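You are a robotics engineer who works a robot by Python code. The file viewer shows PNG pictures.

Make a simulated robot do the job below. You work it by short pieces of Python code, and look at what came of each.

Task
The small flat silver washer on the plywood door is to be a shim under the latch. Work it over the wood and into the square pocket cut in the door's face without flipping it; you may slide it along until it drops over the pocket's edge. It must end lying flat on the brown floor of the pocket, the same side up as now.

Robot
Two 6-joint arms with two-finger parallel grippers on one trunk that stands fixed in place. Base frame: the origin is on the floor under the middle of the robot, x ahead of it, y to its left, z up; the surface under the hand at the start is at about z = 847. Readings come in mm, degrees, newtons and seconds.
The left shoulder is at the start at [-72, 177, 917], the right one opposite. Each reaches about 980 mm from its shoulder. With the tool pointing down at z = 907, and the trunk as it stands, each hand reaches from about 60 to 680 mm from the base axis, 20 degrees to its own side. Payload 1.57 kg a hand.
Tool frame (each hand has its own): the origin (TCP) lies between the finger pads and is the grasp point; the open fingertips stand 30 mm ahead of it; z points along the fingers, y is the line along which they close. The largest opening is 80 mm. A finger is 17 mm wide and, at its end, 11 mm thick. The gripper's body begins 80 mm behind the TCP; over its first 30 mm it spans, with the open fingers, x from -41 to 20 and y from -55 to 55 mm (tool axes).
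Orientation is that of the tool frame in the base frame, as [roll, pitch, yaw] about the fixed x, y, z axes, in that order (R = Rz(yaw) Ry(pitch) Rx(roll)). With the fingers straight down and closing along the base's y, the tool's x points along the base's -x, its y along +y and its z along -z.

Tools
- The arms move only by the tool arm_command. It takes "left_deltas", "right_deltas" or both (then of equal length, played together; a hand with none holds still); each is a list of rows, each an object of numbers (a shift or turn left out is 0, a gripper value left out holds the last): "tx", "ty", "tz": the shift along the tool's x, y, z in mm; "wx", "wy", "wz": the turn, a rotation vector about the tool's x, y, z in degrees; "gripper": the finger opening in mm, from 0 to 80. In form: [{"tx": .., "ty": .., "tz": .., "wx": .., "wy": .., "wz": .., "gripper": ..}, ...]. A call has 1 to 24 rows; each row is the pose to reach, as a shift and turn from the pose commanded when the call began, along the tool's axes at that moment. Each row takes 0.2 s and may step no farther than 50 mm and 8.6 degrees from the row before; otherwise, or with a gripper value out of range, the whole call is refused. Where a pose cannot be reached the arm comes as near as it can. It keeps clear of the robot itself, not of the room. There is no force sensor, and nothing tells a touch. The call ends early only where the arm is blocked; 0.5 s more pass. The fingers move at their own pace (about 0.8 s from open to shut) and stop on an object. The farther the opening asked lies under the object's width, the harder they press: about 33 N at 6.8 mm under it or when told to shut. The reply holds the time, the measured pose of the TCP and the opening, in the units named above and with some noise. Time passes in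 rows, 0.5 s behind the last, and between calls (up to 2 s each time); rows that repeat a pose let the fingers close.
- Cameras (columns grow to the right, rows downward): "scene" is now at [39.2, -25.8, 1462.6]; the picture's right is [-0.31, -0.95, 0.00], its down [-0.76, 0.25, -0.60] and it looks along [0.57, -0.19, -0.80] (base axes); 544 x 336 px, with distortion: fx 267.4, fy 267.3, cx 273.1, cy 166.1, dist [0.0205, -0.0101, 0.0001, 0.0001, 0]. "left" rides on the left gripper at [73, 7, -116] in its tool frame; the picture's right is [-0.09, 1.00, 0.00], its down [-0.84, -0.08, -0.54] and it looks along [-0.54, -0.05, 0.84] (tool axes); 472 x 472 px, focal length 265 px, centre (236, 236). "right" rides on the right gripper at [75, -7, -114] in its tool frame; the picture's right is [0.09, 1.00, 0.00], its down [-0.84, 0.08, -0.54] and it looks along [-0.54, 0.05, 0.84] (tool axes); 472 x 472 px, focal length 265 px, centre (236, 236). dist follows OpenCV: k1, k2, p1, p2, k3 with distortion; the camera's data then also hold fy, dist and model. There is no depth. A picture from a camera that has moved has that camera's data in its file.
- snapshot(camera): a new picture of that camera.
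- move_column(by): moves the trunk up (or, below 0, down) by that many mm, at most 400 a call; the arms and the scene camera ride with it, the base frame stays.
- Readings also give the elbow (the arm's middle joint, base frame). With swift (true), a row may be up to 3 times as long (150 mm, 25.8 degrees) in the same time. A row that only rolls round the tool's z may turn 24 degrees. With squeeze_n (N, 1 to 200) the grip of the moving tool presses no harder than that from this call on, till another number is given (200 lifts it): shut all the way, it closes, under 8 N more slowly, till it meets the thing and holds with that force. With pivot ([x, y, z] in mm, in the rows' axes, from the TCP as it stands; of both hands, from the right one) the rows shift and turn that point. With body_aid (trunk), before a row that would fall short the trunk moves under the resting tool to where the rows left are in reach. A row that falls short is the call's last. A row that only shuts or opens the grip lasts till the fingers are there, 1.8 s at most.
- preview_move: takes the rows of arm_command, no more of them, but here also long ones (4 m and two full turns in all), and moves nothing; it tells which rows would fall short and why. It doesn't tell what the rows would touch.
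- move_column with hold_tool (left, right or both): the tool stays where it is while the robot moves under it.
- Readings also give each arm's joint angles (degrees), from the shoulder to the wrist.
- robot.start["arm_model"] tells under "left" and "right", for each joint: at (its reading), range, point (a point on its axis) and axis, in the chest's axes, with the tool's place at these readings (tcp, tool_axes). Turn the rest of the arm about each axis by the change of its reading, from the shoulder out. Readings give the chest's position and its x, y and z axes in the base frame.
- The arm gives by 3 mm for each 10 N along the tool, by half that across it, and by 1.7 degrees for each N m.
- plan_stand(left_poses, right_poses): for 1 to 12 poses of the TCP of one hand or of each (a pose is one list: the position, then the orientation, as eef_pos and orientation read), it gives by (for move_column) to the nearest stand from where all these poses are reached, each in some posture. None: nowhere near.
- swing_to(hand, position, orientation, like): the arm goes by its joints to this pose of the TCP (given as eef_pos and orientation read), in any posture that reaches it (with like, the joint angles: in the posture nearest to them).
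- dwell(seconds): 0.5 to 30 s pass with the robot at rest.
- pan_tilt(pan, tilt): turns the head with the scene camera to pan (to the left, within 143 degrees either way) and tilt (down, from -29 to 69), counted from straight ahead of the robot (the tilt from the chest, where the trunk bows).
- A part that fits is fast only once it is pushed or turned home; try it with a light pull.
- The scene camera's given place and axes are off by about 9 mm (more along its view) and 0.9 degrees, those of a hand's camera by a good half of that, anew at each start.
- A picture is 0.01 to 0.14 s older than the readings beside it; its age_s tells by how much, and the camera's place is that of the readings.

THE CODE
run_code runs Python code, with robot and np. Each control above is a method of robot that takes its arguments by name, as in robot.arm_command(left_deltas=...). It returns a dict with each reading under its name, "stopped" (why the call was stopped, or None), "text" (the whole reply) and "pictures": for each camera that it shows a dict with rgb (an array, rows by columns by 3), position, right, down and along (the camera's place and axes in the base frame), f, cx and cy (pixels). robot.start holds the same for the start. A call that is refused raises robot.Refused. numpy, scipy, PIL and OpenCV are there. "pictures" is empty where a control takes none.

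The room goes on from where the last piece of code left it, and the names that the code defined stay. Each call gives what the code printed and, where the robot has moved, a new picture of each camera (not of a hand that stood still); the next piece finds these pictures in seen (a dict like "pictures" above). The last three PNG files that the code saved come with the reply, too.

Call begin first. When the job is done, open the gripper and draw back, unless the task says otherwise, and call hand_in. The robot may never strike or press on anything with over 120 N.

Request:
begin()

```text
The code runs in /workdir/runs/start0.
time: 0.0
left_eef_pos: [505.6, 43.6, 1077.6]
left_orientation: [-180.0, 0.1, 179.9]
left_finger_gap: 80.0
left_joint angles: [-15.0, 25.8, 0.0, 57.6, -2.7, 79.9, 15.2]
left_elbow: [123.6, 135.2, 1197.6]
right_eef_pos: [311.6, -341.3, 1081.0]
right_orientation: [-180.0, -0.1, 180.0]
right_finger_gap: 79.9
right_joint angles: [28.0, -8.3, 0.0, 70.2, 5.0, 80.8, -28.4]
right_elbow: [-50.3, -151.1, 1261.3]
trunk travel left (down, up): [-200.0, 128.0]
chest position: [-102.1, 0.2, 921.7]
chest axes: [[0.9834, 0.0, -0.1815], [0.0, 1.0, 0.0], [0.1815, 0.0, 0.9834]]
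head pan, tilt: [-18.3, 52.8]
at 0 s; pictures: scene, right, left
```

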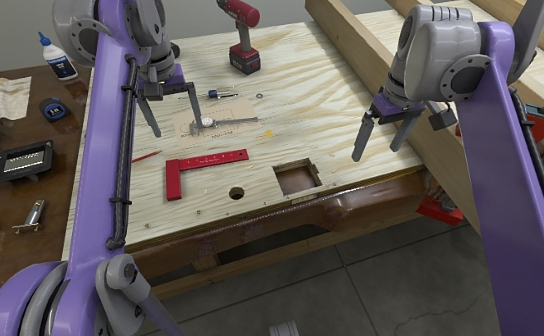

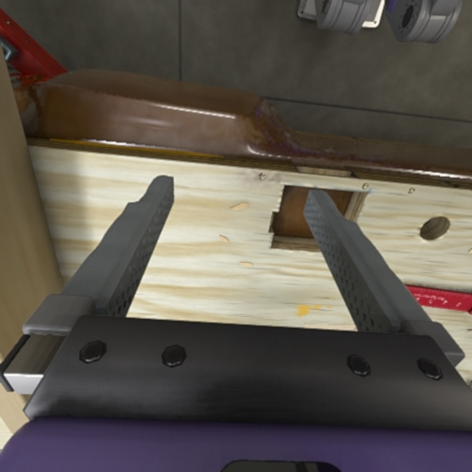

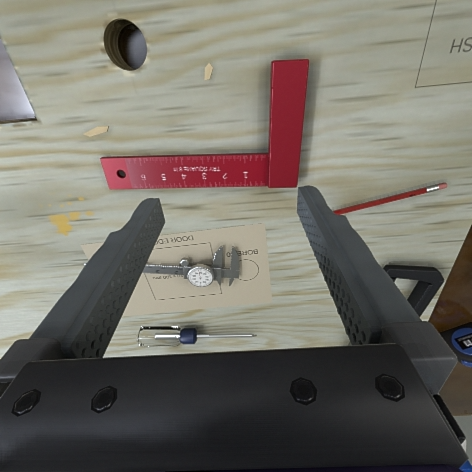

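```python
from PIL import Image
import cv2, json
print(robot.start.keys())
P=robot.start['pictures']
for k,v in P.items():
    print(k,{a:(b if a!='rgb' else b.shape) for a,b in v.items()})
def save(p,name,box=None,s=3):
    im=Image.fromarray(np.asarray(p['rgb']).astype(np.uint8))
    if box: im=im.crop(box)
    im=im.resize((int(im.width*s),int(im.height*s)),Image.LANCZOS)
    im.save(name)
save(P['scene'],'a.png',None,3)
save(P['scene'],'b.png',(180,60,360,230),6)
print(robot.start['arm_model'])
```

```text
dict_keys(['stopped', 'text', 'time', 'left_eef_pos', 'left_orientation', 'left_finger_gap', 'left_joint angles', 'left_elbow', 'right_eef_pos', 'right_orientation', 'right_finger_gap', 'right_joint angles', 'right_elbow', 'trunk travel left (down, up)', 'chest position', 'chest axes', 'head pan, tilt', 'pictures', 'arm_model'])
scene {'position': array([  39.2,  -25.8, 1462.6]), 'right': array([-0.3144, -0.9493,  0.    ]), 'down': array([-0.7561,  0.2504, -0.6046]), 'along': array([ 0.5739, -0.1901, -0.7965]), 'f': 267.4, 'cx': 273.1, 'cy': 166.1, 'fy': 267.3, 'dist': array([ 0.0205, -0.0101,  0.0001,  0.0001,  0.    ]), 'model': 'radial', 'age_s': 0.125, 'rgb': (336, 544, 3)}
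right {'position': array([ 235.8, -346.6, 1195.2]), 'right': array([-0.0917,  0.9958, -0.    ]), 'down': array([0.8375, 0.0771, 0.5411]), 'along': array([ 0.5388,  0.0495, -0.841 ]), 'f': 265.0, 'cx': 236.0, 'cy': 236.0, 'age_s': 0.124, 'rgb': (472, 472, 3)}
left {'position': array([ 433. ,   47.7, 1194.1]), 'right': array([ 0.0922,  0.9958, -0.0028]), 'down': array([ 0.8373, -0.076 ,  0.5414]), 'along': array([ 0.5389, -0.0523, -0.8408]), 'f': 265.0, 'cx': 236.0, 'cy': 236.0, 'age_s': 0.11, 'rgb': (472, 472, 3)}
{'left': {'at': [-14.98, 25.76, 0.0, 57.58, -2.73, 79.9, 15.22], 'range': [[-129.0, 129.0], [-52.0, 84.0], [0.0, 0.0], [28.0, 167.0], [-164.0, 164.0], [-115.0, 115.0], [-172.0, 172.0]], 'point': [[30.0, 176.6, -161.9], [30.0, 176.6, 0.0], [73.2, 165.0, 92.7], [174.1, 138.0, 309.1], [432.4, 68.9, 478.9], [529.0, 43.0, 478.9], [540.8, 43.0, 415.0]], 'axis': [[0.0, 0.0, 1.0], [0.0, 0.0, 0.0], [0.0, 0.0, 0.0], [0.0, 0.0, 0.0], [-0.966, 0.2585, 0.0], [0.2582, 0.9649, 0.0476], [-0.1815, 0.0, 0.9834]], 'slides': [False, False, False, False, False, False, False], 'tcp': [569.0, 43.0, 262.6], 'tool_axes': [[-0.9834, 0.0, -0.1815], [0.0, 1.0, 0.0], [0.1815, 0.0, -0.9834]]}, 'right': {'at': [28.03, -8.28, 0.0, 70.18, 4.96, 80.77, -28.43], 'range': [[-129.0, 129.0], [-52.0, 84.0], [0.0, 0.0], [28.0, 167.0], [-164.0, 164.0], [-115.0, 115.0], [-172.0, 172.0]], 'point': [[30.0, -176.6, -161.9], [30.0, -176.6, 0.0], [16.9, -169.6, 101.9], [-13.6, -153.3, 339.6], [249.4, -293.4, 447.0], [337.7, -340.4, 447.0], [349.5, -340.4, 383.1]], 'axis': [[0.0, 0.0, -1.0], [0.0, 0.0, 0.0], [0.0, 0.0, 0.0], [0.0, 0.0, 0.0], [0.8827, -0.47, 0.0], [0.4682, 0.8794, 0.0865], [0.1816, 0.0, -0.9834]], 'slides': [False, False, False, False, False, False, False], 'tcp': [377.7, -340.4, 230.7], 'tool_axes':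 [[-0.9834, 0.0, -0.1816], [0.0, 1.0, 0.0], [0.1816, 0.0, -0.9834]]}}
at 0 s; pictures: a.png, b.png
```

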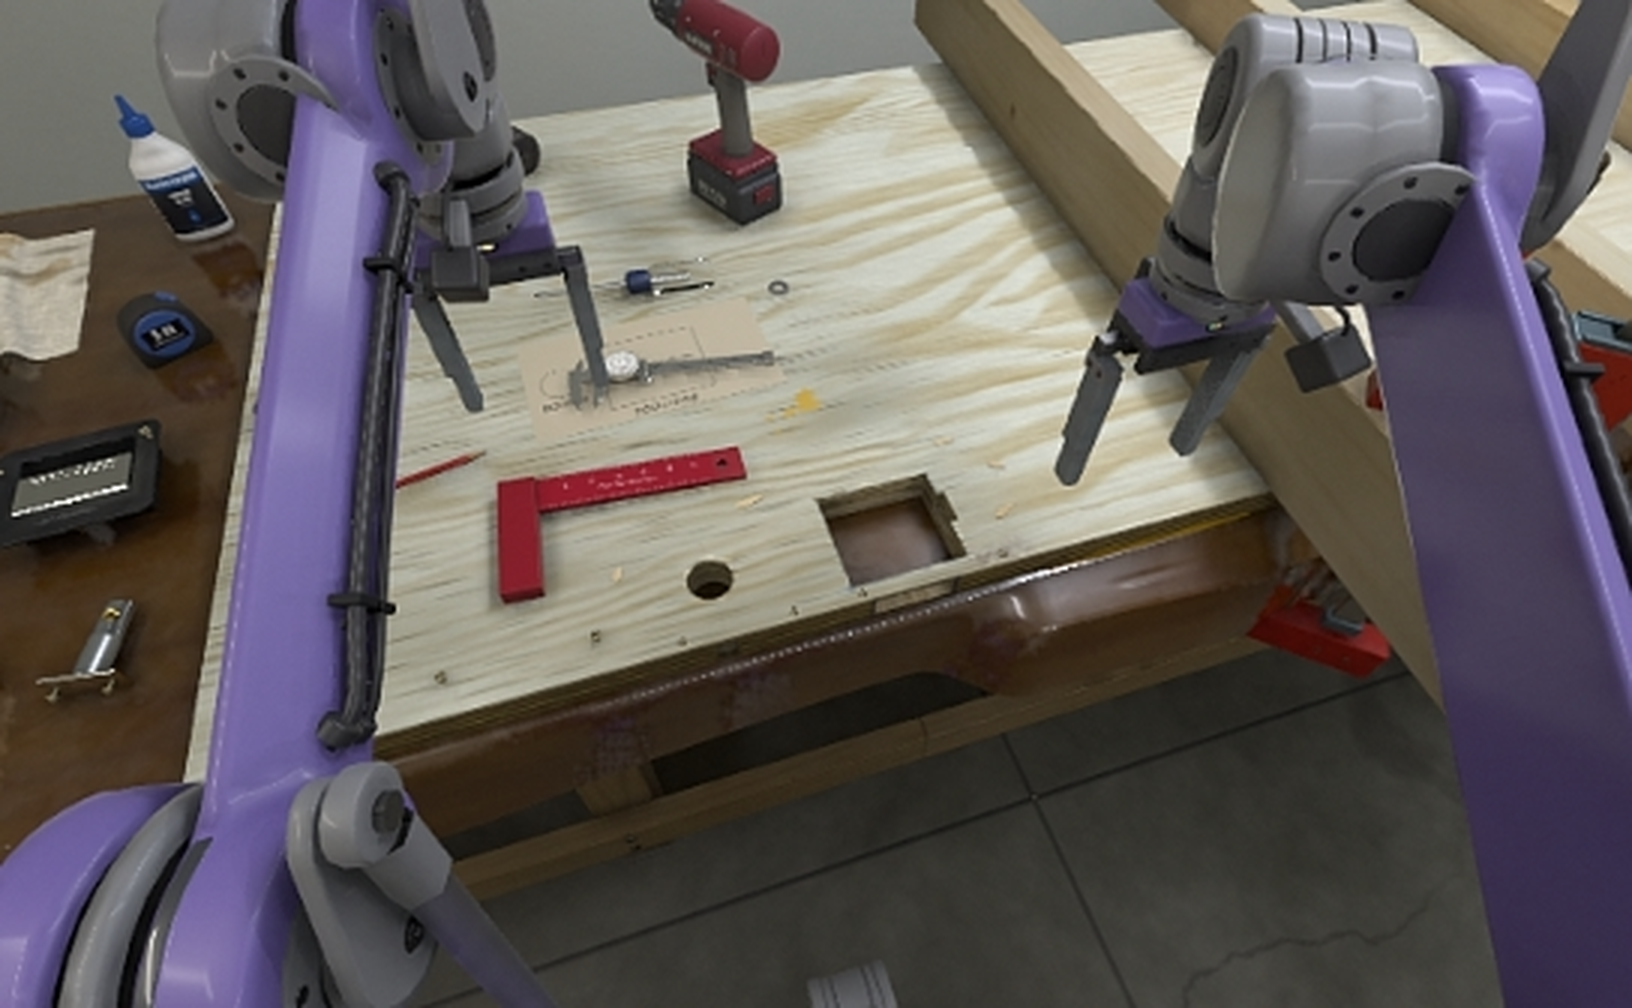

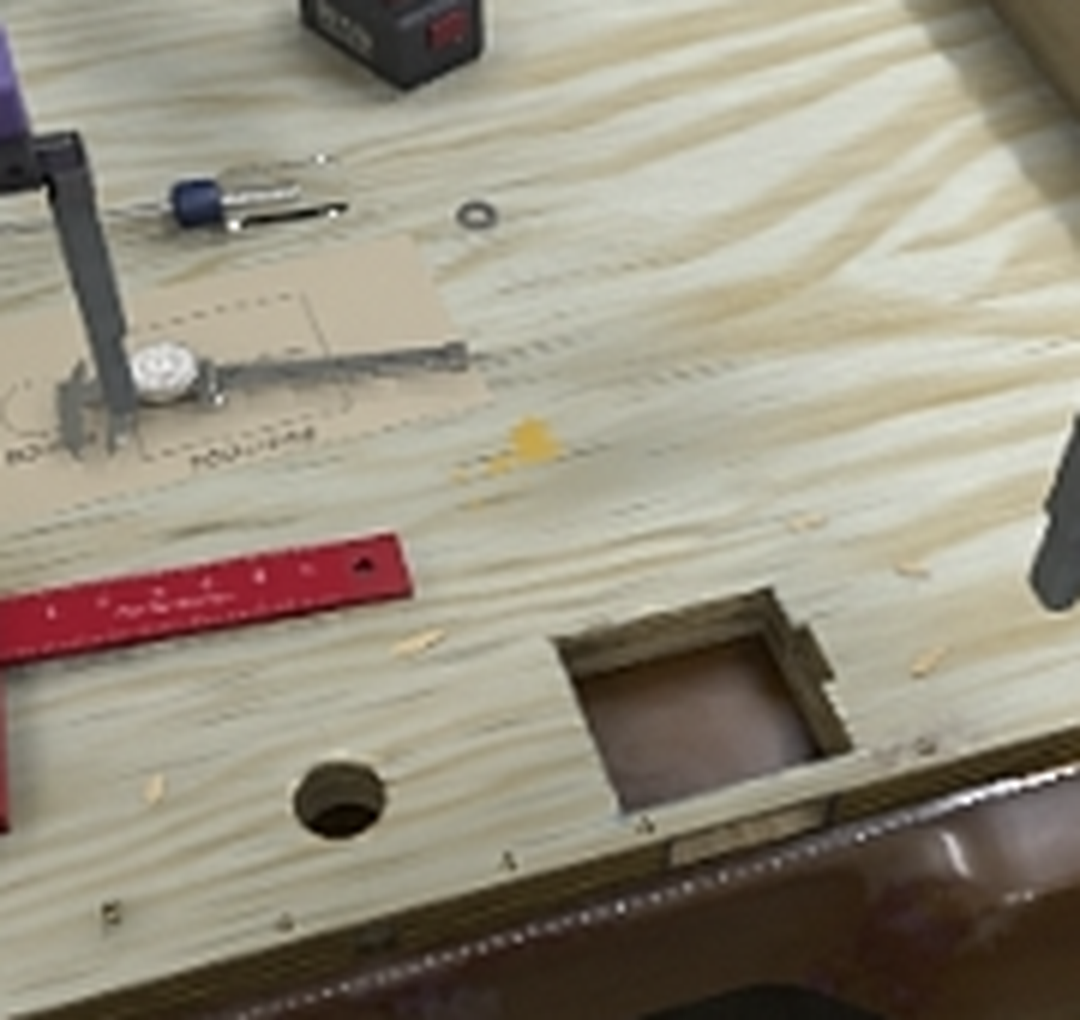

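```python
from scipy.spatial.transform import Rotation as Rot
def ray(p,u,v):
    if 'dist' in p and p.get('dist') is not None:
        K=np.array([[p['f'],0,p['cx']],[0,p.get('fy',p['f']),p['cy']],[0,0,1]])
        x,y=cv2.undistortPoints(np.array([[[u,v]]],float),K,np.array(p['dist']))[0,0]
    else:
        x=(u-p['cx'])/p['f'];y=(v-p['cy'])/p['f']
    d=np.array(p['right'])*x+np.array(p['down'])*y+np.array(p['along'])
    return np.array(p['position'],float),d/np.linalg.norm(d)
def onz(p,u,v,z=847):
    o,d=ray(p,u,v); return o+d*(z-o[2])/d[2]
def proj(p,X):
    d=np.array(X,float)-p['position']
    x=d@p['right']/(d@p['along']);y=d@p['down']/(d@p['along'])
    if 'dist' in p and p.get('dist') is not None:
        k=p['dist'];r2=x*x+y*y;f=1+k[0]*r2+k[1]*r2*r2;x*=f;y*=f
    return np.array([p['cx']+p['f']*x,p['cy']+p.get('fy',p['f'])*y])
def tri(obs):
    A=np.zeros((3,3));b=np.zeros(3)
    for p,u,v in obs:
        o,d=ray(p,u,v);M=np.eye(3)-np.outer(d,d);A+=M;b+=M@o
    return np.linalg.solve(A,b)
np.set_printoptions(precision=1,suppress=True)
S=P['scene']
def b2(u,v): return (180+u/6-0.5,60+v/6-0.5)
for n,(u,v) in dict(washer=(477,215),wl=(458,215),wr=(497,215),c1=(553,638),c2=(773,588),c3=(853,748),c4=(620,815),paper1=(408,233),paper2=(490,402),cal=(466,355),sq1=(397,534),sq2=(413,595),yellow=(533,440),hole=(340,800),sd=(345,207)).items():
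    print(n,onz(S,*b2(u,v)))
for n,(u,v) in dict(a=(284,184),b=(366,192),c=(272,247),hole=(435,228),yellow=(303,309)).items():
    print('R',n,onz(P['right'],u,v))
for n,(u,v) in dict(hole=(125,44),c=(37,121),sq1=(101,157),sq2=(109,189),yellow=(60,224)).items():
    print('L',n,onz(P['left'],u,v))
save(P['right'],'a.png',(220,130,472,330),5)
```

```text
washer [ 803.4 -225.3  847. ]
wl [ 807.  -214.4  847. ]
wr [ 799.7 -236.7  847. ]
c1 [ 485.  -169.1  847. ]
c2 [ 480.3 -281.8  847. ]
c3 [ 381.6 -279.8  847. ]
c4 [ 381.6 -166.6  847. ]
paper1 [ 800.2 -181.5  847. ]
paper2 [ 648.6 -186.7  847. ]
cal [ 688.2 -184.8  847. ]
sq1 [ 572.8 -114.7  847. ]
sq2 [ 531.9 -112.   847. ]
yellow [ 614.1 -200.2  847. ]
hole [428.4 -50.2 847. ]
sd [ 835.7 -151.7  847. ]
R a [ 367.4 -267.7  847. ]
R b [ 368.5 -150.1  847. ]
R c [ 474.5 -266.6  847. ]
R hole [416.4 -23.7 847. ]
R yellow [ 611.4 -184.3  847. ]
L hole [403. -69. 847.]
L c [ 467.4 -200.3  847. ]
L sq1 [ 517.  -138.5  847. ]
L sq2 [ 561.5 -143.8  847. ]
L yellow [ 609.8 -237.8  847. ]
at 0 s; pictures: a.png
```

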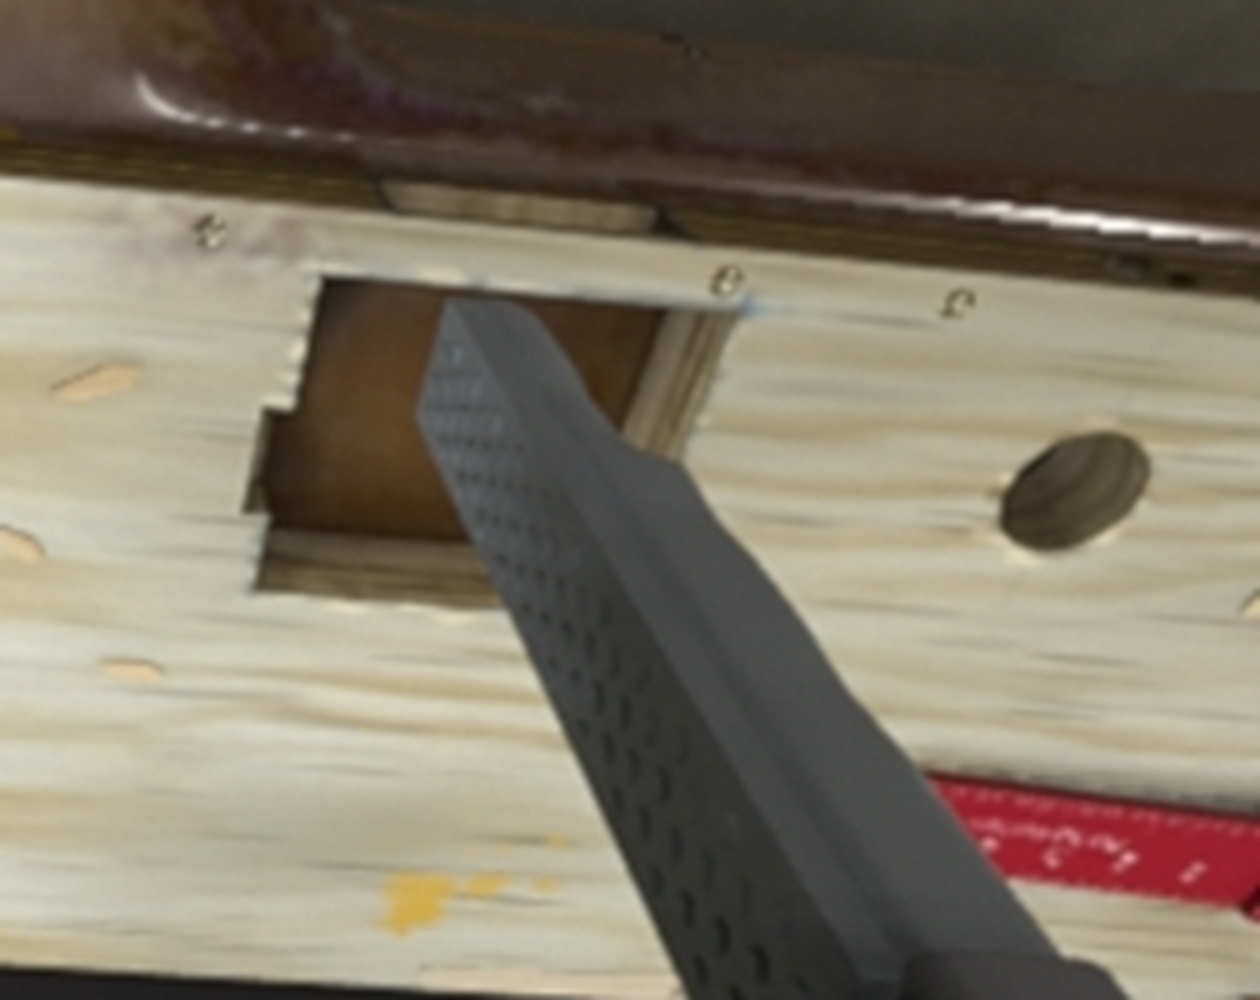

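```python
L=P['left'];Rr=P['right']
print(tri([(S,*b2(340,800)),(Rr,435,228),(L,125,44)]))
print(tri([(S,*b2(533,440)),(Rr,303,309),(L,60,224)]))
print(tri([(S,*b2(397,534)),(L,109,189)]),tri([(S,*b2(413,595)),(L,101,157)]))
print(tri([(S,*b2(553,638)),(L,37,121)]))
print(tri([(S,*b2(773,588)),(Rr,271.5,247.5)]))
for z in (870,880,890):
  print(z,[onz(S,*b2(u,v),z) for u,v in [(477,215),(553,638),(773,588),(853,748),(620,815)]])
```

```text
[404.  -53.1 881.2]
[ 583.7 -197.5  881.8]
[ 540.  -112.8  892.2] [ 503.4 -110.5  889. ]
[ 459.8 -164.   889.1]
[ 462.1 -272.1  869.5]
870 [array([ 774.9, -217.8,  870. ]), array([ 468.3, -163.7,  870. ]), array([ 463.8, -272.3,  870. ]), array([ 368.8, -270.3,  870. ]), array([ 368.8, -161.3,  870. ])]
880 [array([ 762.5, -214.6,  880. ]), array([ 461.1, -161.4,  880. ]), array([ 456.7, -268.1,  880. ]), array([ 363.3, -266.2,  880. ]), array([ 363.3, -159. ,  880. ])]
890 [array([ 750. , -211.4,  890. ]), array([ 453.8, -159.1,  890. ]), array([ 449.5, -264. ,  890. ]), array([ 357.7, -262. ,  890. ]), array([ 357.7, -156.7,  890. ])]
at 0 s; pictures: none, as the robot has not moved
```

```python
def ori(R): return Rot.from_matrix(R).as_euler('xyz',degrees=True)
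def mat(o): return Rot.from_euler('xyz',o,degrees=True).as_matrix()
R0=mat([180,0,180])
print(R0)
def Rtilt(t,yaw=0):  # fingers lean forward by t degrees
    return Rot.from_euler('z',yaw,degrees=True).as_matrix()@Rot.from_euler('y',-t,degrees=True).as_matrix()@R0
for t in (0,10,20,30):
    R=Rtilt(t)
    poses=[[765,-215,910,*ori(R)],[765,-215,980,*ori(R)],[410,-215,875,*ori(R0)],[410,-215,960,*ori(R0)]]
    r=robot.plan_stand(right_poses=[[float(x) for x in p] for p in poses])
    print(t,R[:,2],r['text'])
```

```text
[[-1.  0.  0.]
 [ 0.  1.  0.]
 [ 0.  0. -1.]]
0 [ 0.  0. -1.] by: None
10 [ 0.2  0.  -1. ] by: None
20 [ 0.3  0.  -0.9] by: None
30 [ 0.5  0.  -0.9] by: 100.0
at 0 s; pictures: scene
```

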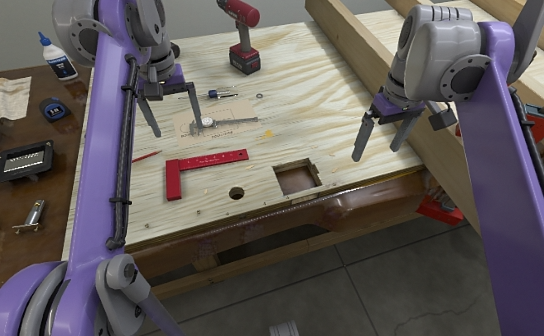

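```python
def ps(poses,hand='right'):
    r=robot.plan_stand(**{hand+'_poses':[[float(x) for x in p] for p in poses]})
    return r['text'].strip()
for t in (0,10,20,25,30,35,40,50):
    R=Rtilt(t)
    print(t,[ (x,ps([[x,-215,880+30*np.cos(np.radians(t)),*ori(R)]])) for x in (410,640,680,720,740,760,780)])
```

```text
0 [(410, 'by: 0.0'), (640, 'by: 100.0'), (680, 'by: None'), (720, 'by: None'), (740, 'by: None'), (760, 'by: None'), (780, 'by: None')]
10 [(410, 'by: 0.0'), (640, 'by: 100.0'), (680, 'by: 100.0'), (720, 'by: None'), (740, 'by: None'), (760, 'by: None'), (780, 'by: None')]
20 [(410, 'by: 0.0'), (640, 'by: 100.0'), (680, 'by: 100.0'), (720, 'by: 100.0'), (740, 'by: 100.0'), (760, 'by: None'), (780, 'by: None')]
25 [(410, 'by: 0.0'), (640, 'by: 100.0'), (680, 'by: 100.0'), (720, 'by: 100.0'), (740, 'by: 100.0'), (760, 'by: 100.0'), (780, 'by: None')]
30 [(410, 'by: 0.0'), (640, 'by: 100.0'), (680, 'by: 100.0'), (720, 'by: 100.0'), (740, 'by: 100.0'), (760, 'by: 100.0'), (780, 'by: 100.0')]
35 [(410, 'by: 0.0'), (640, 'by: 0.0'), (680, 'by: 100.0'), (720, 'by: 100.0'), (740, 'by: 100.0'), (760, 'by: 100.0'), (780, 'by: 100.0')]
40 [(410, 'by: 0.0'), (640, 'by: 0.0'), (680, 'by: 100.0'), (720, 'by: 100.0'), (740, 'by: 100.0'), (760, 'by: 100.0'), (780, 'by: 100.0')]
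50 [(410, 'by: 0.0'), (640, 'by: 0.0'), (680, 'by: 0.0'), (720, 'by: 100.0'), (740, 'by: 100.0'), (760, 'by: 100.0'), (780, 'by: 100.0')]
at 0 s; pictures: scene
```

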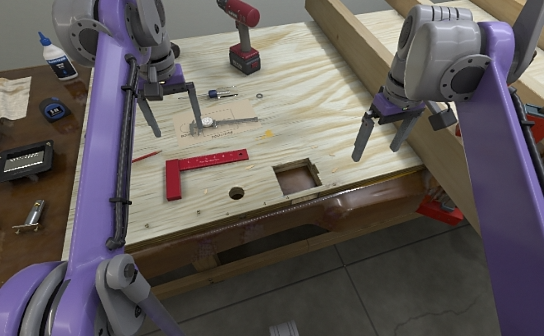

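```python
r=robot.move_column(by=100)
print(r['text'])
for t in (0,10,15,20,25,30,35,40):
    R=Rtilt(t)
    print(t,[ (x,ps([[x,-215,880+30*np.cos(np.radians(t)),*ori(R)]])) for x in (410,640,680,700,720,740,760,780)])
```

```text
time: 1.8
left_eef_pos: [504.1, 43.2, 1177.9]
left_orientation: [-180.0, 0.1, 179.9]
left_finger_gap: 80.0
left_joint angles: [-14.9, 20.9, 0.0, 68.6, -1.7, 83.7, 15.0]
left_elbow: [111.9, 145.7, 1323.8]
right_eef_pos: [309.6, -342.3, 1181.0]
right_orientation: [-180.0, -0.1, 180.0]
right_finger_gap: 79.9
right_joint angles: [28.1, -9.9, 0.0, 75.6, 3.1, 84.3, -28.2]
right_elbow: [-53.8, -148.8, 1361.2]
trunk travel left (down, up): [-300.0, 28.0]
chest position: [-72.0, -1.0, 1023.6]
chest axes: [[0.9936, 0.0, -0.1133], [0.0, 1.0, 0.0001], [0.1133, -0.0001, 0.9936]]
head pan, tilt: [-18.3, 52.8]
0 [(410, 'by: 0.0'), (640, 'by: 0.0'), (680, 'by: None'), (700, 'by: None'), (720, 'by: None'), (740, 'by: None'), (760, 'by: None'), (780, 'by: None')]
10 [(410, 'by: 0.0'), (640, 'by: 0.0'), (680, 'by: 0.0'), (700, 'by: 0.0'), (720, 'by: None'), (740, 'by: None'), (760, 'by: None'), (780, 'by: None')]
15 [(410, 'by: 0.0'), (640, 'by: 0.0'), (680, 'by: 0.0'), (700, 'by: 0.0'), (720, 'by: 0.0'), (740, 'by: None'), (760, 'by: None'), (780, 'by: None')]
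20 [(410, 'by: 0.0'), (640, 'by: 0.0'), (680, 'by: 0.0'), (700, 'by: 0.0'), (720, 'by: 0.0'), (740, 'by: 0.0'), (760, 'by: None'), (780, 'by: None')]
25 [(410, 'by: 0.0'), (640, 'by: 0.0'), (680, 'by: 0.0'), (700, 'by: 0.0'), (720, 'by: 0.0'), (740, 'by: 0.0'), (760, 'by: 0.0'), (780, 'by: None')]
30 [(410, 'by: 0.0'), (640, 'by: 0.0'), (680, 'by: 0.0'), (700, 'by: 0.0'), (720, 'by: 0.0'), (740, 'by: 0.0'), (760, 'by: 0.0'), (780, 'by: 0.0')]
35 [(410, 'by: 0.0'), (640, 'by: 0.0'), (680, 'by: 0.0'), (700, 'by: 0.0'), (720, 'by: 0.0'), (740, 'by: 0.0'), (760, 'by: 0.0'), (780, 'by: 0.0')]
40 [(410, 'by: 0.0'), (640, 'by: 0.0'), (680, 'by: 0.0'), (700, 'by: 0.0'), (720, 'by: 0.0'), (740, 'by: 0.0'), (760, 'by: 0.0'), (780, 'by: 0.0')]
at 2 s; pictures: scene, right, left
```

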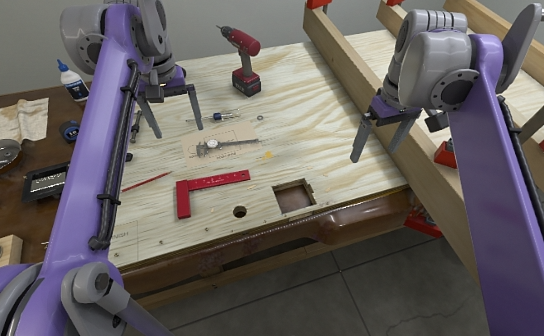

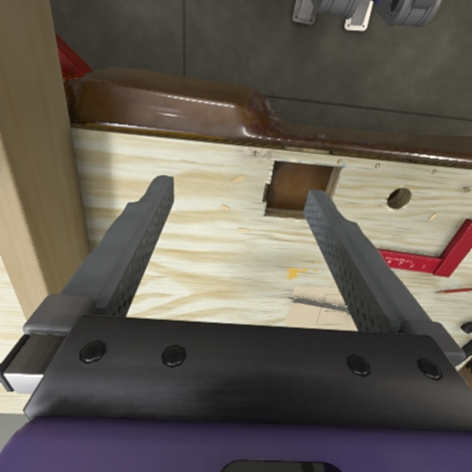

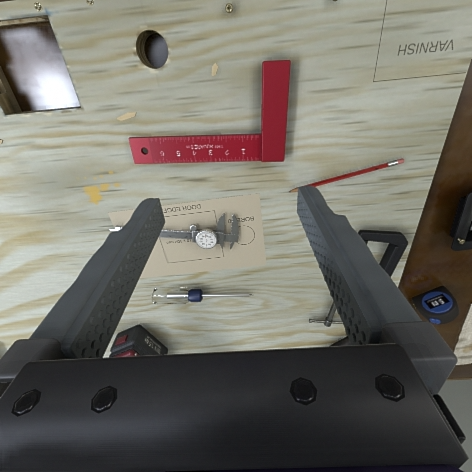

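```python
st={'last':r}
def meas(hand='right',r=None):
    r=r or st['last']
    return np.array(r[hand+'_eef_pos'],float),mat(r[hand+'_orientation'])
cmd={h:meas(h) for h in ('left','right')}
def rows_to(p0,R0_,targets,step=30,astep=6,grip=None):
    # targets: list of (pos,R); straight segments
    rows=[];pa,Ra=p0,R0_
    for pb,Rb in targets:
        pb=np.array(pb,float)
        rv=Rot.from_matrix(Ra.T@Rb).as_rotvec()
        n=int(max(1,np.ceil(np.linalg.norm(pb-pa)/step),np.ceil(np.degrees(np.linalg.norm(rv))/astep)))
        for i in range(1,n+1):
            p=pa+(pb-pa)*i/n; R=Ra@Rot.from_rotvec(rv*i/n).as_matrix()
            rows.append((p,R))
        pa,Ra=pb,Rb
    return rows
def mk(p0,R0_,poses,grip=None):
    out=[]
    for p,R in poses:
        t=R0_.T@(p-p0); w=np.degrees(Rot.from_matrix(R0_.T@R).as_rotvec())
        d=dict(tx=float(t[0]),ty=float(t[1]),tz=float(t[2]),wx=float(w[0]),wy=float(w[1]),wz=float(w[2]))
        if grip is not None: d['gripper']=float(grip)
        out.append(d)
    return out
def go(pos,R=None,hand='right',grip=None,step=30,astep=6,hold=0,sync=False,quiet=False,**kw):
    if sync: cmd[hand]=meas(hand)
    p0,Ra=cmd[hand]
    if R is None: R=Ra
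    poses=rows_to(p0,Ra,[(pos,R)],step,astep); poses+= [poses[-1]]*hold
    while poses:
        ch,poses=poses[:24],poses[24:]
        p0,Ra=cmd[hand]
        r=robot.arm_command(**{hand+'_deltas':mk(p0,Ra,ch,grip)},**kw)
        st['last']=r; cmd[hand]=ch[-1]
        if r['stopped']:
            print('STOPPED',r['stopped'],r['text']); break
    p,Rm=meas(hand)
    if not quiet: print('cmd',cmd[hand][0],'meas',p,'err',p-cmd[hand][0],'ang',np.degrees(Rot.from_matrix(Rm@cmd[hand][1].T).as_rotvec()),'gap',r[hand+'_finger_gap'])
    return r
def prev(pos,R,hand='right'):
    p0,Ra=cmd[hand]
    poses=rows_to(p0,Ra,[(pos,R)],45,8)[:24]
    print(robot.preview_move(**{hand+'_deltas':mk(p0,Ra,poses)})['text'])
np.set_printoptions(precision=2,suppress=True)
prev([400,-215,1000],R0)
r=go([400,-215,1000],R0)
print(r['text'])
```

```text
every row is in reach
cmd [ 400. -215. 1000.] meas [ 402.8 -212.4  999.7] err [ 2.8  2.6 -0.3] ang [-0.1  0.2  0. ] gap 79.9
time: 3.9
left_eef_pos: [505.5, 43.1, 1177.0]
left_orientation: [-180.0, 0.1, 179.9]
left_finger_gap: 80.0
left_joint angles: [-14.9, 20.9, 0.0, 68.4, -1.7, 83.7, 15.0]
left_elbow: [115.3, 145.1, 1323.8]
right_eef_pos: [402.8, -212.4, 999.7]
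right_orientation: [-179.9, -0.2, 180.0]
right_finger_gap: 79.9
right_joint angles: [4.8, 2.8, 0.0, 107.1, 0.4, 83.5, -4.8]
right_elbow: [12.9, -178.9, 1355.4]
right joints allow a turn about the tool's z of: [170.0, -160.0]
trunk travel left (down, up): [-300.0, 28.0]
chest position: [-70.7, 0.7, 1023.4]
chest axes: [[0.9934, 0.0, -0.1143], [0.0, 1.0, -0.0001], [0.1143, 0.0001, 0.9934]]
head pan, tilt: [-18.3, 52.8]
at 4 s; pictures: scene, right
```

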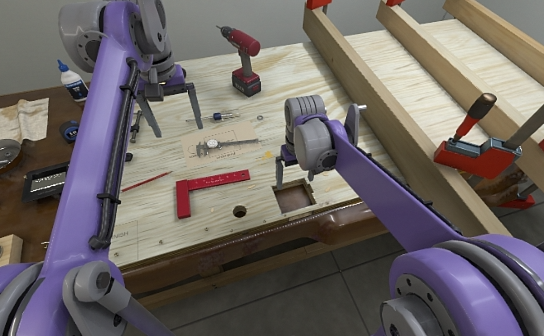

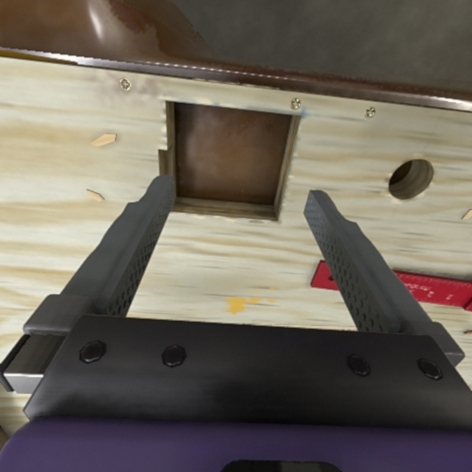

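```python
V={}
V['p1']=seen['right']
r=go([380,-215,950],R0,sync=True); V['p2']=robot.snapshot(camera='right')['pictures']['right']
r=go([450,-200,960],R0); V['p3']=robot.snapshot(camera='right')['pictures']['right']
for k in V: save(V[k],k+'.png',(100,0,400,300),4)
```

```text
cmd [ 380. -215.  950.] meas [ 379.9 -214.4  950.9] err [-0.1  0.6  0.9] ang [-0.  0.  0.] gap 79.9
cmd [ 450. -200.  960.] meas [ 449.1 -200.6  961.3] err [-0.9 -0.6  1.3] ang [-0.   0.2  0. ] gap 79.9
at 6 s; pictures: scene, right, p1.png, p2.png, p3.png
```

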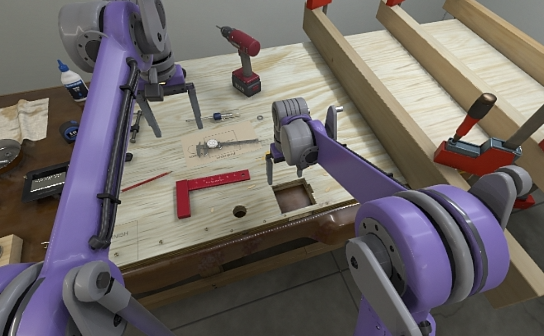

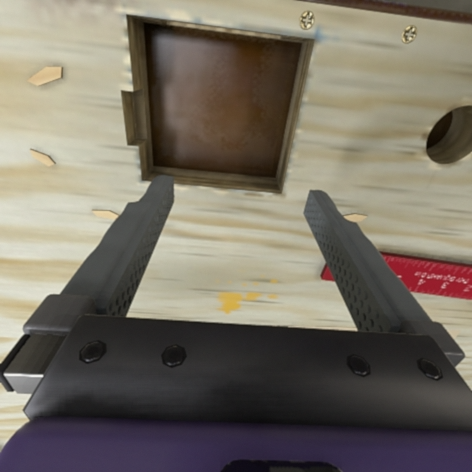

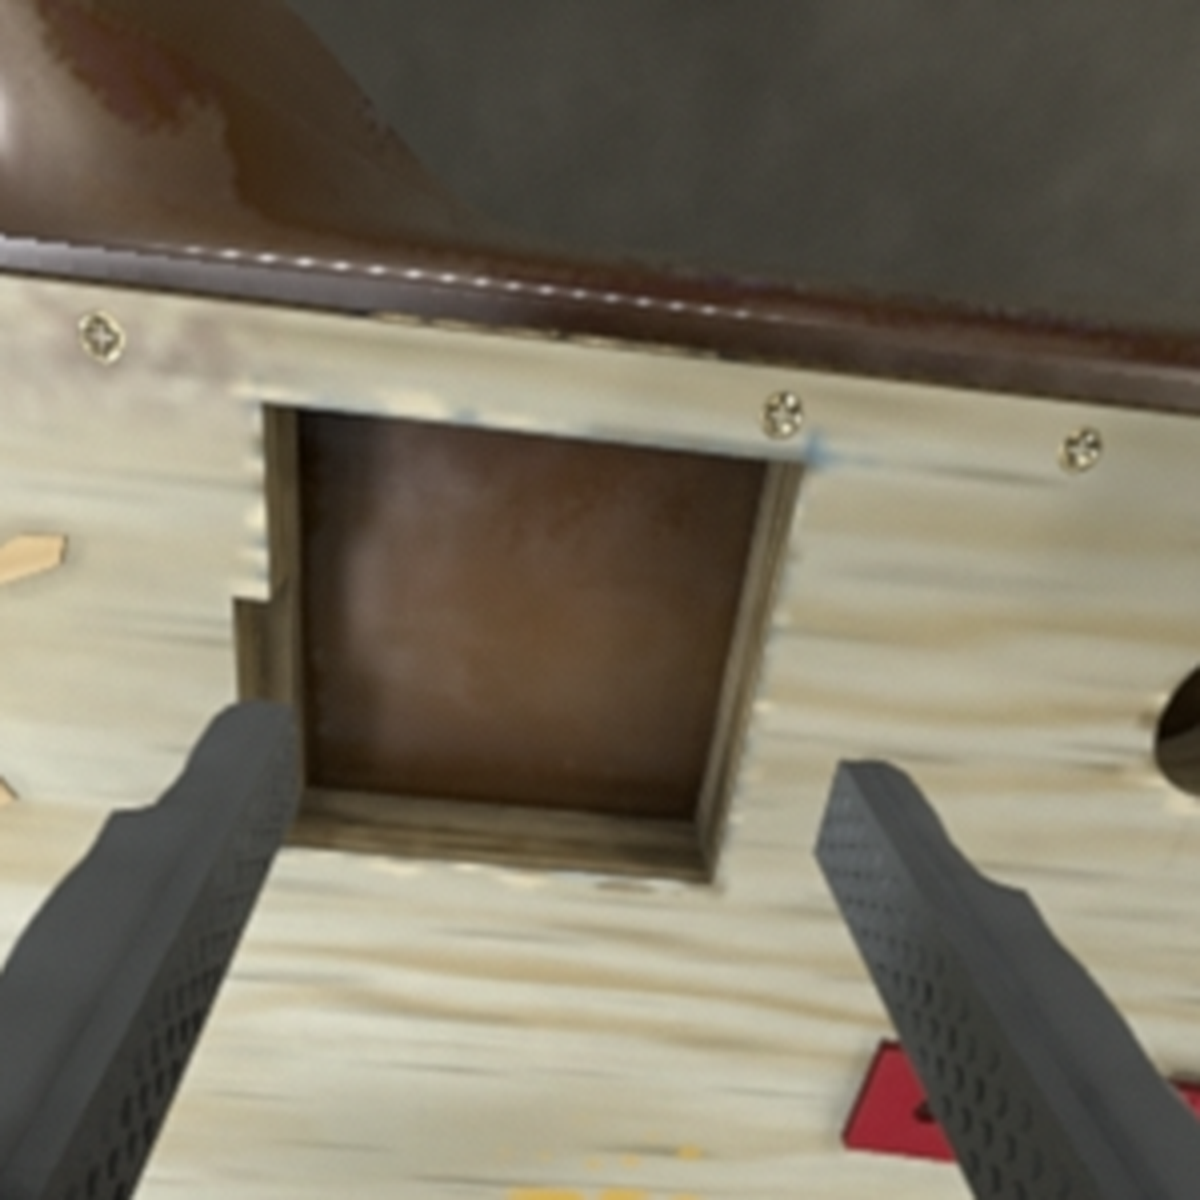

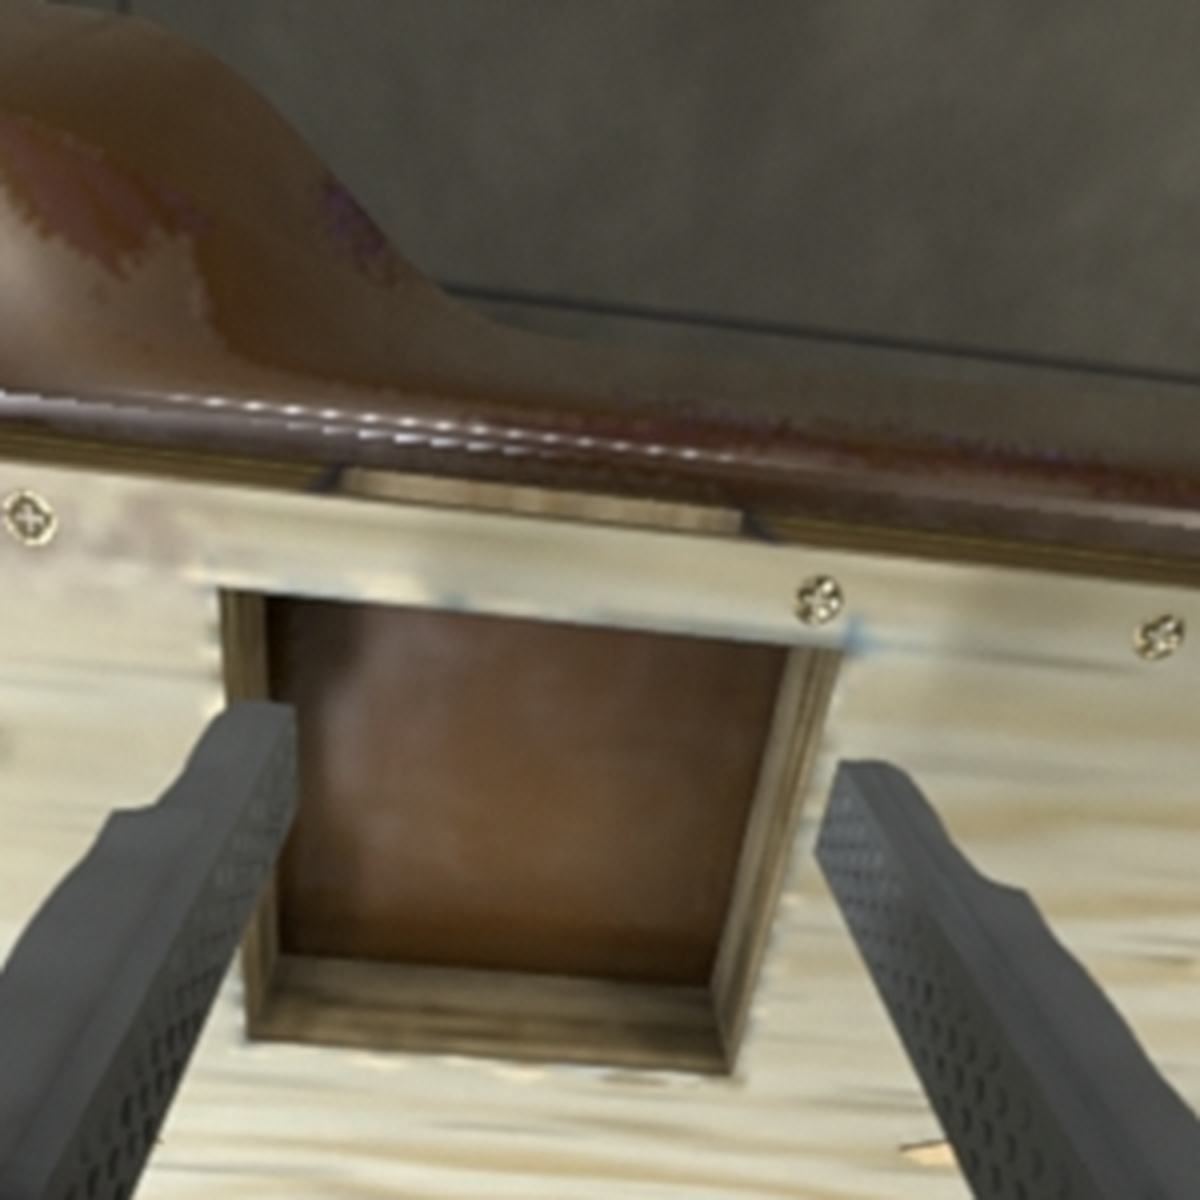

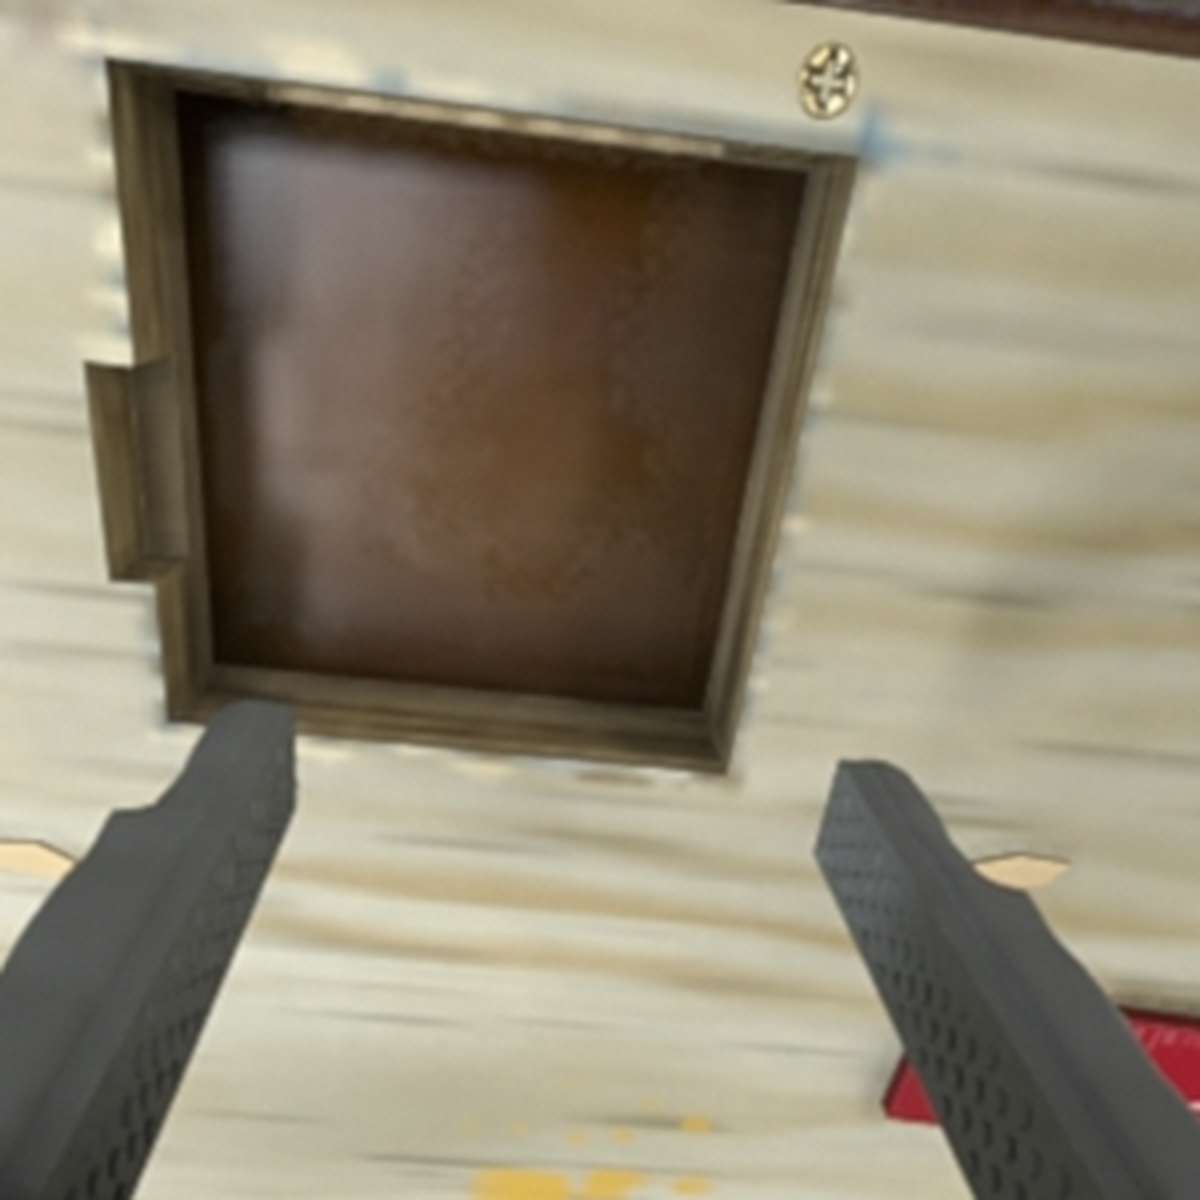

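```python
def c4(u,v): return (100+u/4-0.5,v/4-0.5)
F={'rimNR':[(263,403),(218,587),(106,58)],'rimNL':[(803,463),(842,650),(858,158)],'rimFL':[(714,883),(733,1073),(727,772)],'rimFR':[None,(247,1037),(166,720)],
'floorFL':[(696,822),(711,987),(703,710)],'floorFR':[(305,787),(280,954),(213,663)],'screw':[(782,414),(819,599),(828,80)]}
for n,l in F.items():
    obs=[(V[k],*c4(*uv)) for k,uv in zip(('p1','p2','p3'),l) if uv]
    X=tri(obs); print(n,X,[proj(p,X)-[u,v] for p,u,v in obs])
prev([680,-225,1010],Rtilt(30))
```

```text
rimNR [ 355.23 -271.35  880.71] [array([ 1.61, -0.81]), array([-1.18,  0.2 ]), array([-0.83,  0.97])]
rimNL [ 356.28 -162.48  880.43] [array([ 1.71, -0.63]), array([-1.06,  0.54]), array([-1.12,  0.17])]
rimFL [ 456.22 -162.55  876.74] [array([ 1.19, -0.86]), array([-1.05,  0.41]), array([-0.33,  0.6 ])]
rimFR [ 453.92 -272.36  878.9 ] [array([-0.59,  0.14]), array([ 0.67, -0.12])]
floorFL [ 455.41 -163.39  843.47] [array([ 1.09, -0.65]), array([-0.95,  0.33]), array([-0.3 ,  0.41])]
floorFR [ 454.35 -272.94  844.76] [array([ 1.21, -0.55]), array([-1.27,  0.14]), array([-0.11,  0.58])]
screw [ 347.86 -168.82  880.79] [array([ 1.59, -0.6 ]), array([-1.28,  0.52]), array([-0.7 ,  0.12])]
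every row is in reach
at 6 s; pictures: scene
```

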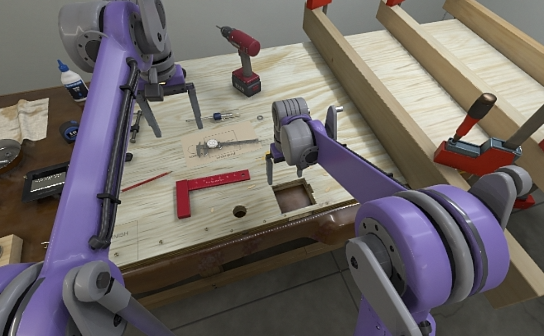

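```python
print('drill base',onz(S,247,74,880),onz(S,230,65,880),onz(S,260,69,880))
r=go([520,-225,1000],Rtilt(10))
r=go([660,-230,980],Rtilt(15)); V['w1']=robot.snapshot(camera='right')['pictures']['right']
r=go([720,-225,960],Rtilt(30)); V['w2']=robot.snapshot(camera='right')['pictures']['right']
print(r['text'])
for k in ('w1','w2'): save(V[k],k+'.png',(100,50,400,350),4)
```

```text
drill base [ 894.73 -207.63  880.  ] [ 971.29 -161.03  880.  ] [ 910.23 -262.34  880.  ]
cmd [ 520. -225. 1000.] meas [ 518.9 -224.7 1000.8] err [-1.1  0.3  0.8] ang [ 0.1  -0.4   0.02] gap 79.9
cmd [ 660. -230.  980.] meas [ 660.4 -231.3  979.9] err [ 0.4 -1.3 -0.1] ang [ 0.1  -0.1   0.03] gap 79.9
cmd [ 720. -225.  960.] meas [ 719.2 -226.9  961.7] err [-0.8 -1.9  1.7] ang [ 0.  -0.1  0.2] gap 79.9
time: 9.2
left_eef_pos: [505.7, 43.1, 1177.1]
left_orientation: [-180.0, 0.1, 179.9]
left_finger_gap: 80.0
left_joint angles: [-14.9, 20.9, 0.0, 68.4, -1.7, 83.6, 15.0]
left_elbow: [115.3, 145.1, 1323.8]
right_eef_pos: [719.2, -226.9, 961.7]
right_orientation: [180.0, 30.1, -179.8]
right_finger_gap: 79.9
right_joint angles: [4.5, 40.0, 0.0, 100.5, 3.4, 53.4, -5.8]
right_elbow: [208.8, -194.4, 1256.5]
right joints allow a turn about the tool's z of: [170.0, -160.0]
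trunk travel left (down, up): [-300.0, 28.0]
chest position: [-70.5, 0.6, 1023.5]
chest axes: [[0.9934, 0.0, -0.1145], [0.0, 1.0, 0.0], [0.1145, 0.0, 0.9934]]
head pan, tilt: [-18.3, 52.8]
at 9 s; pictures: scene, right, w1.png, w2.png
```

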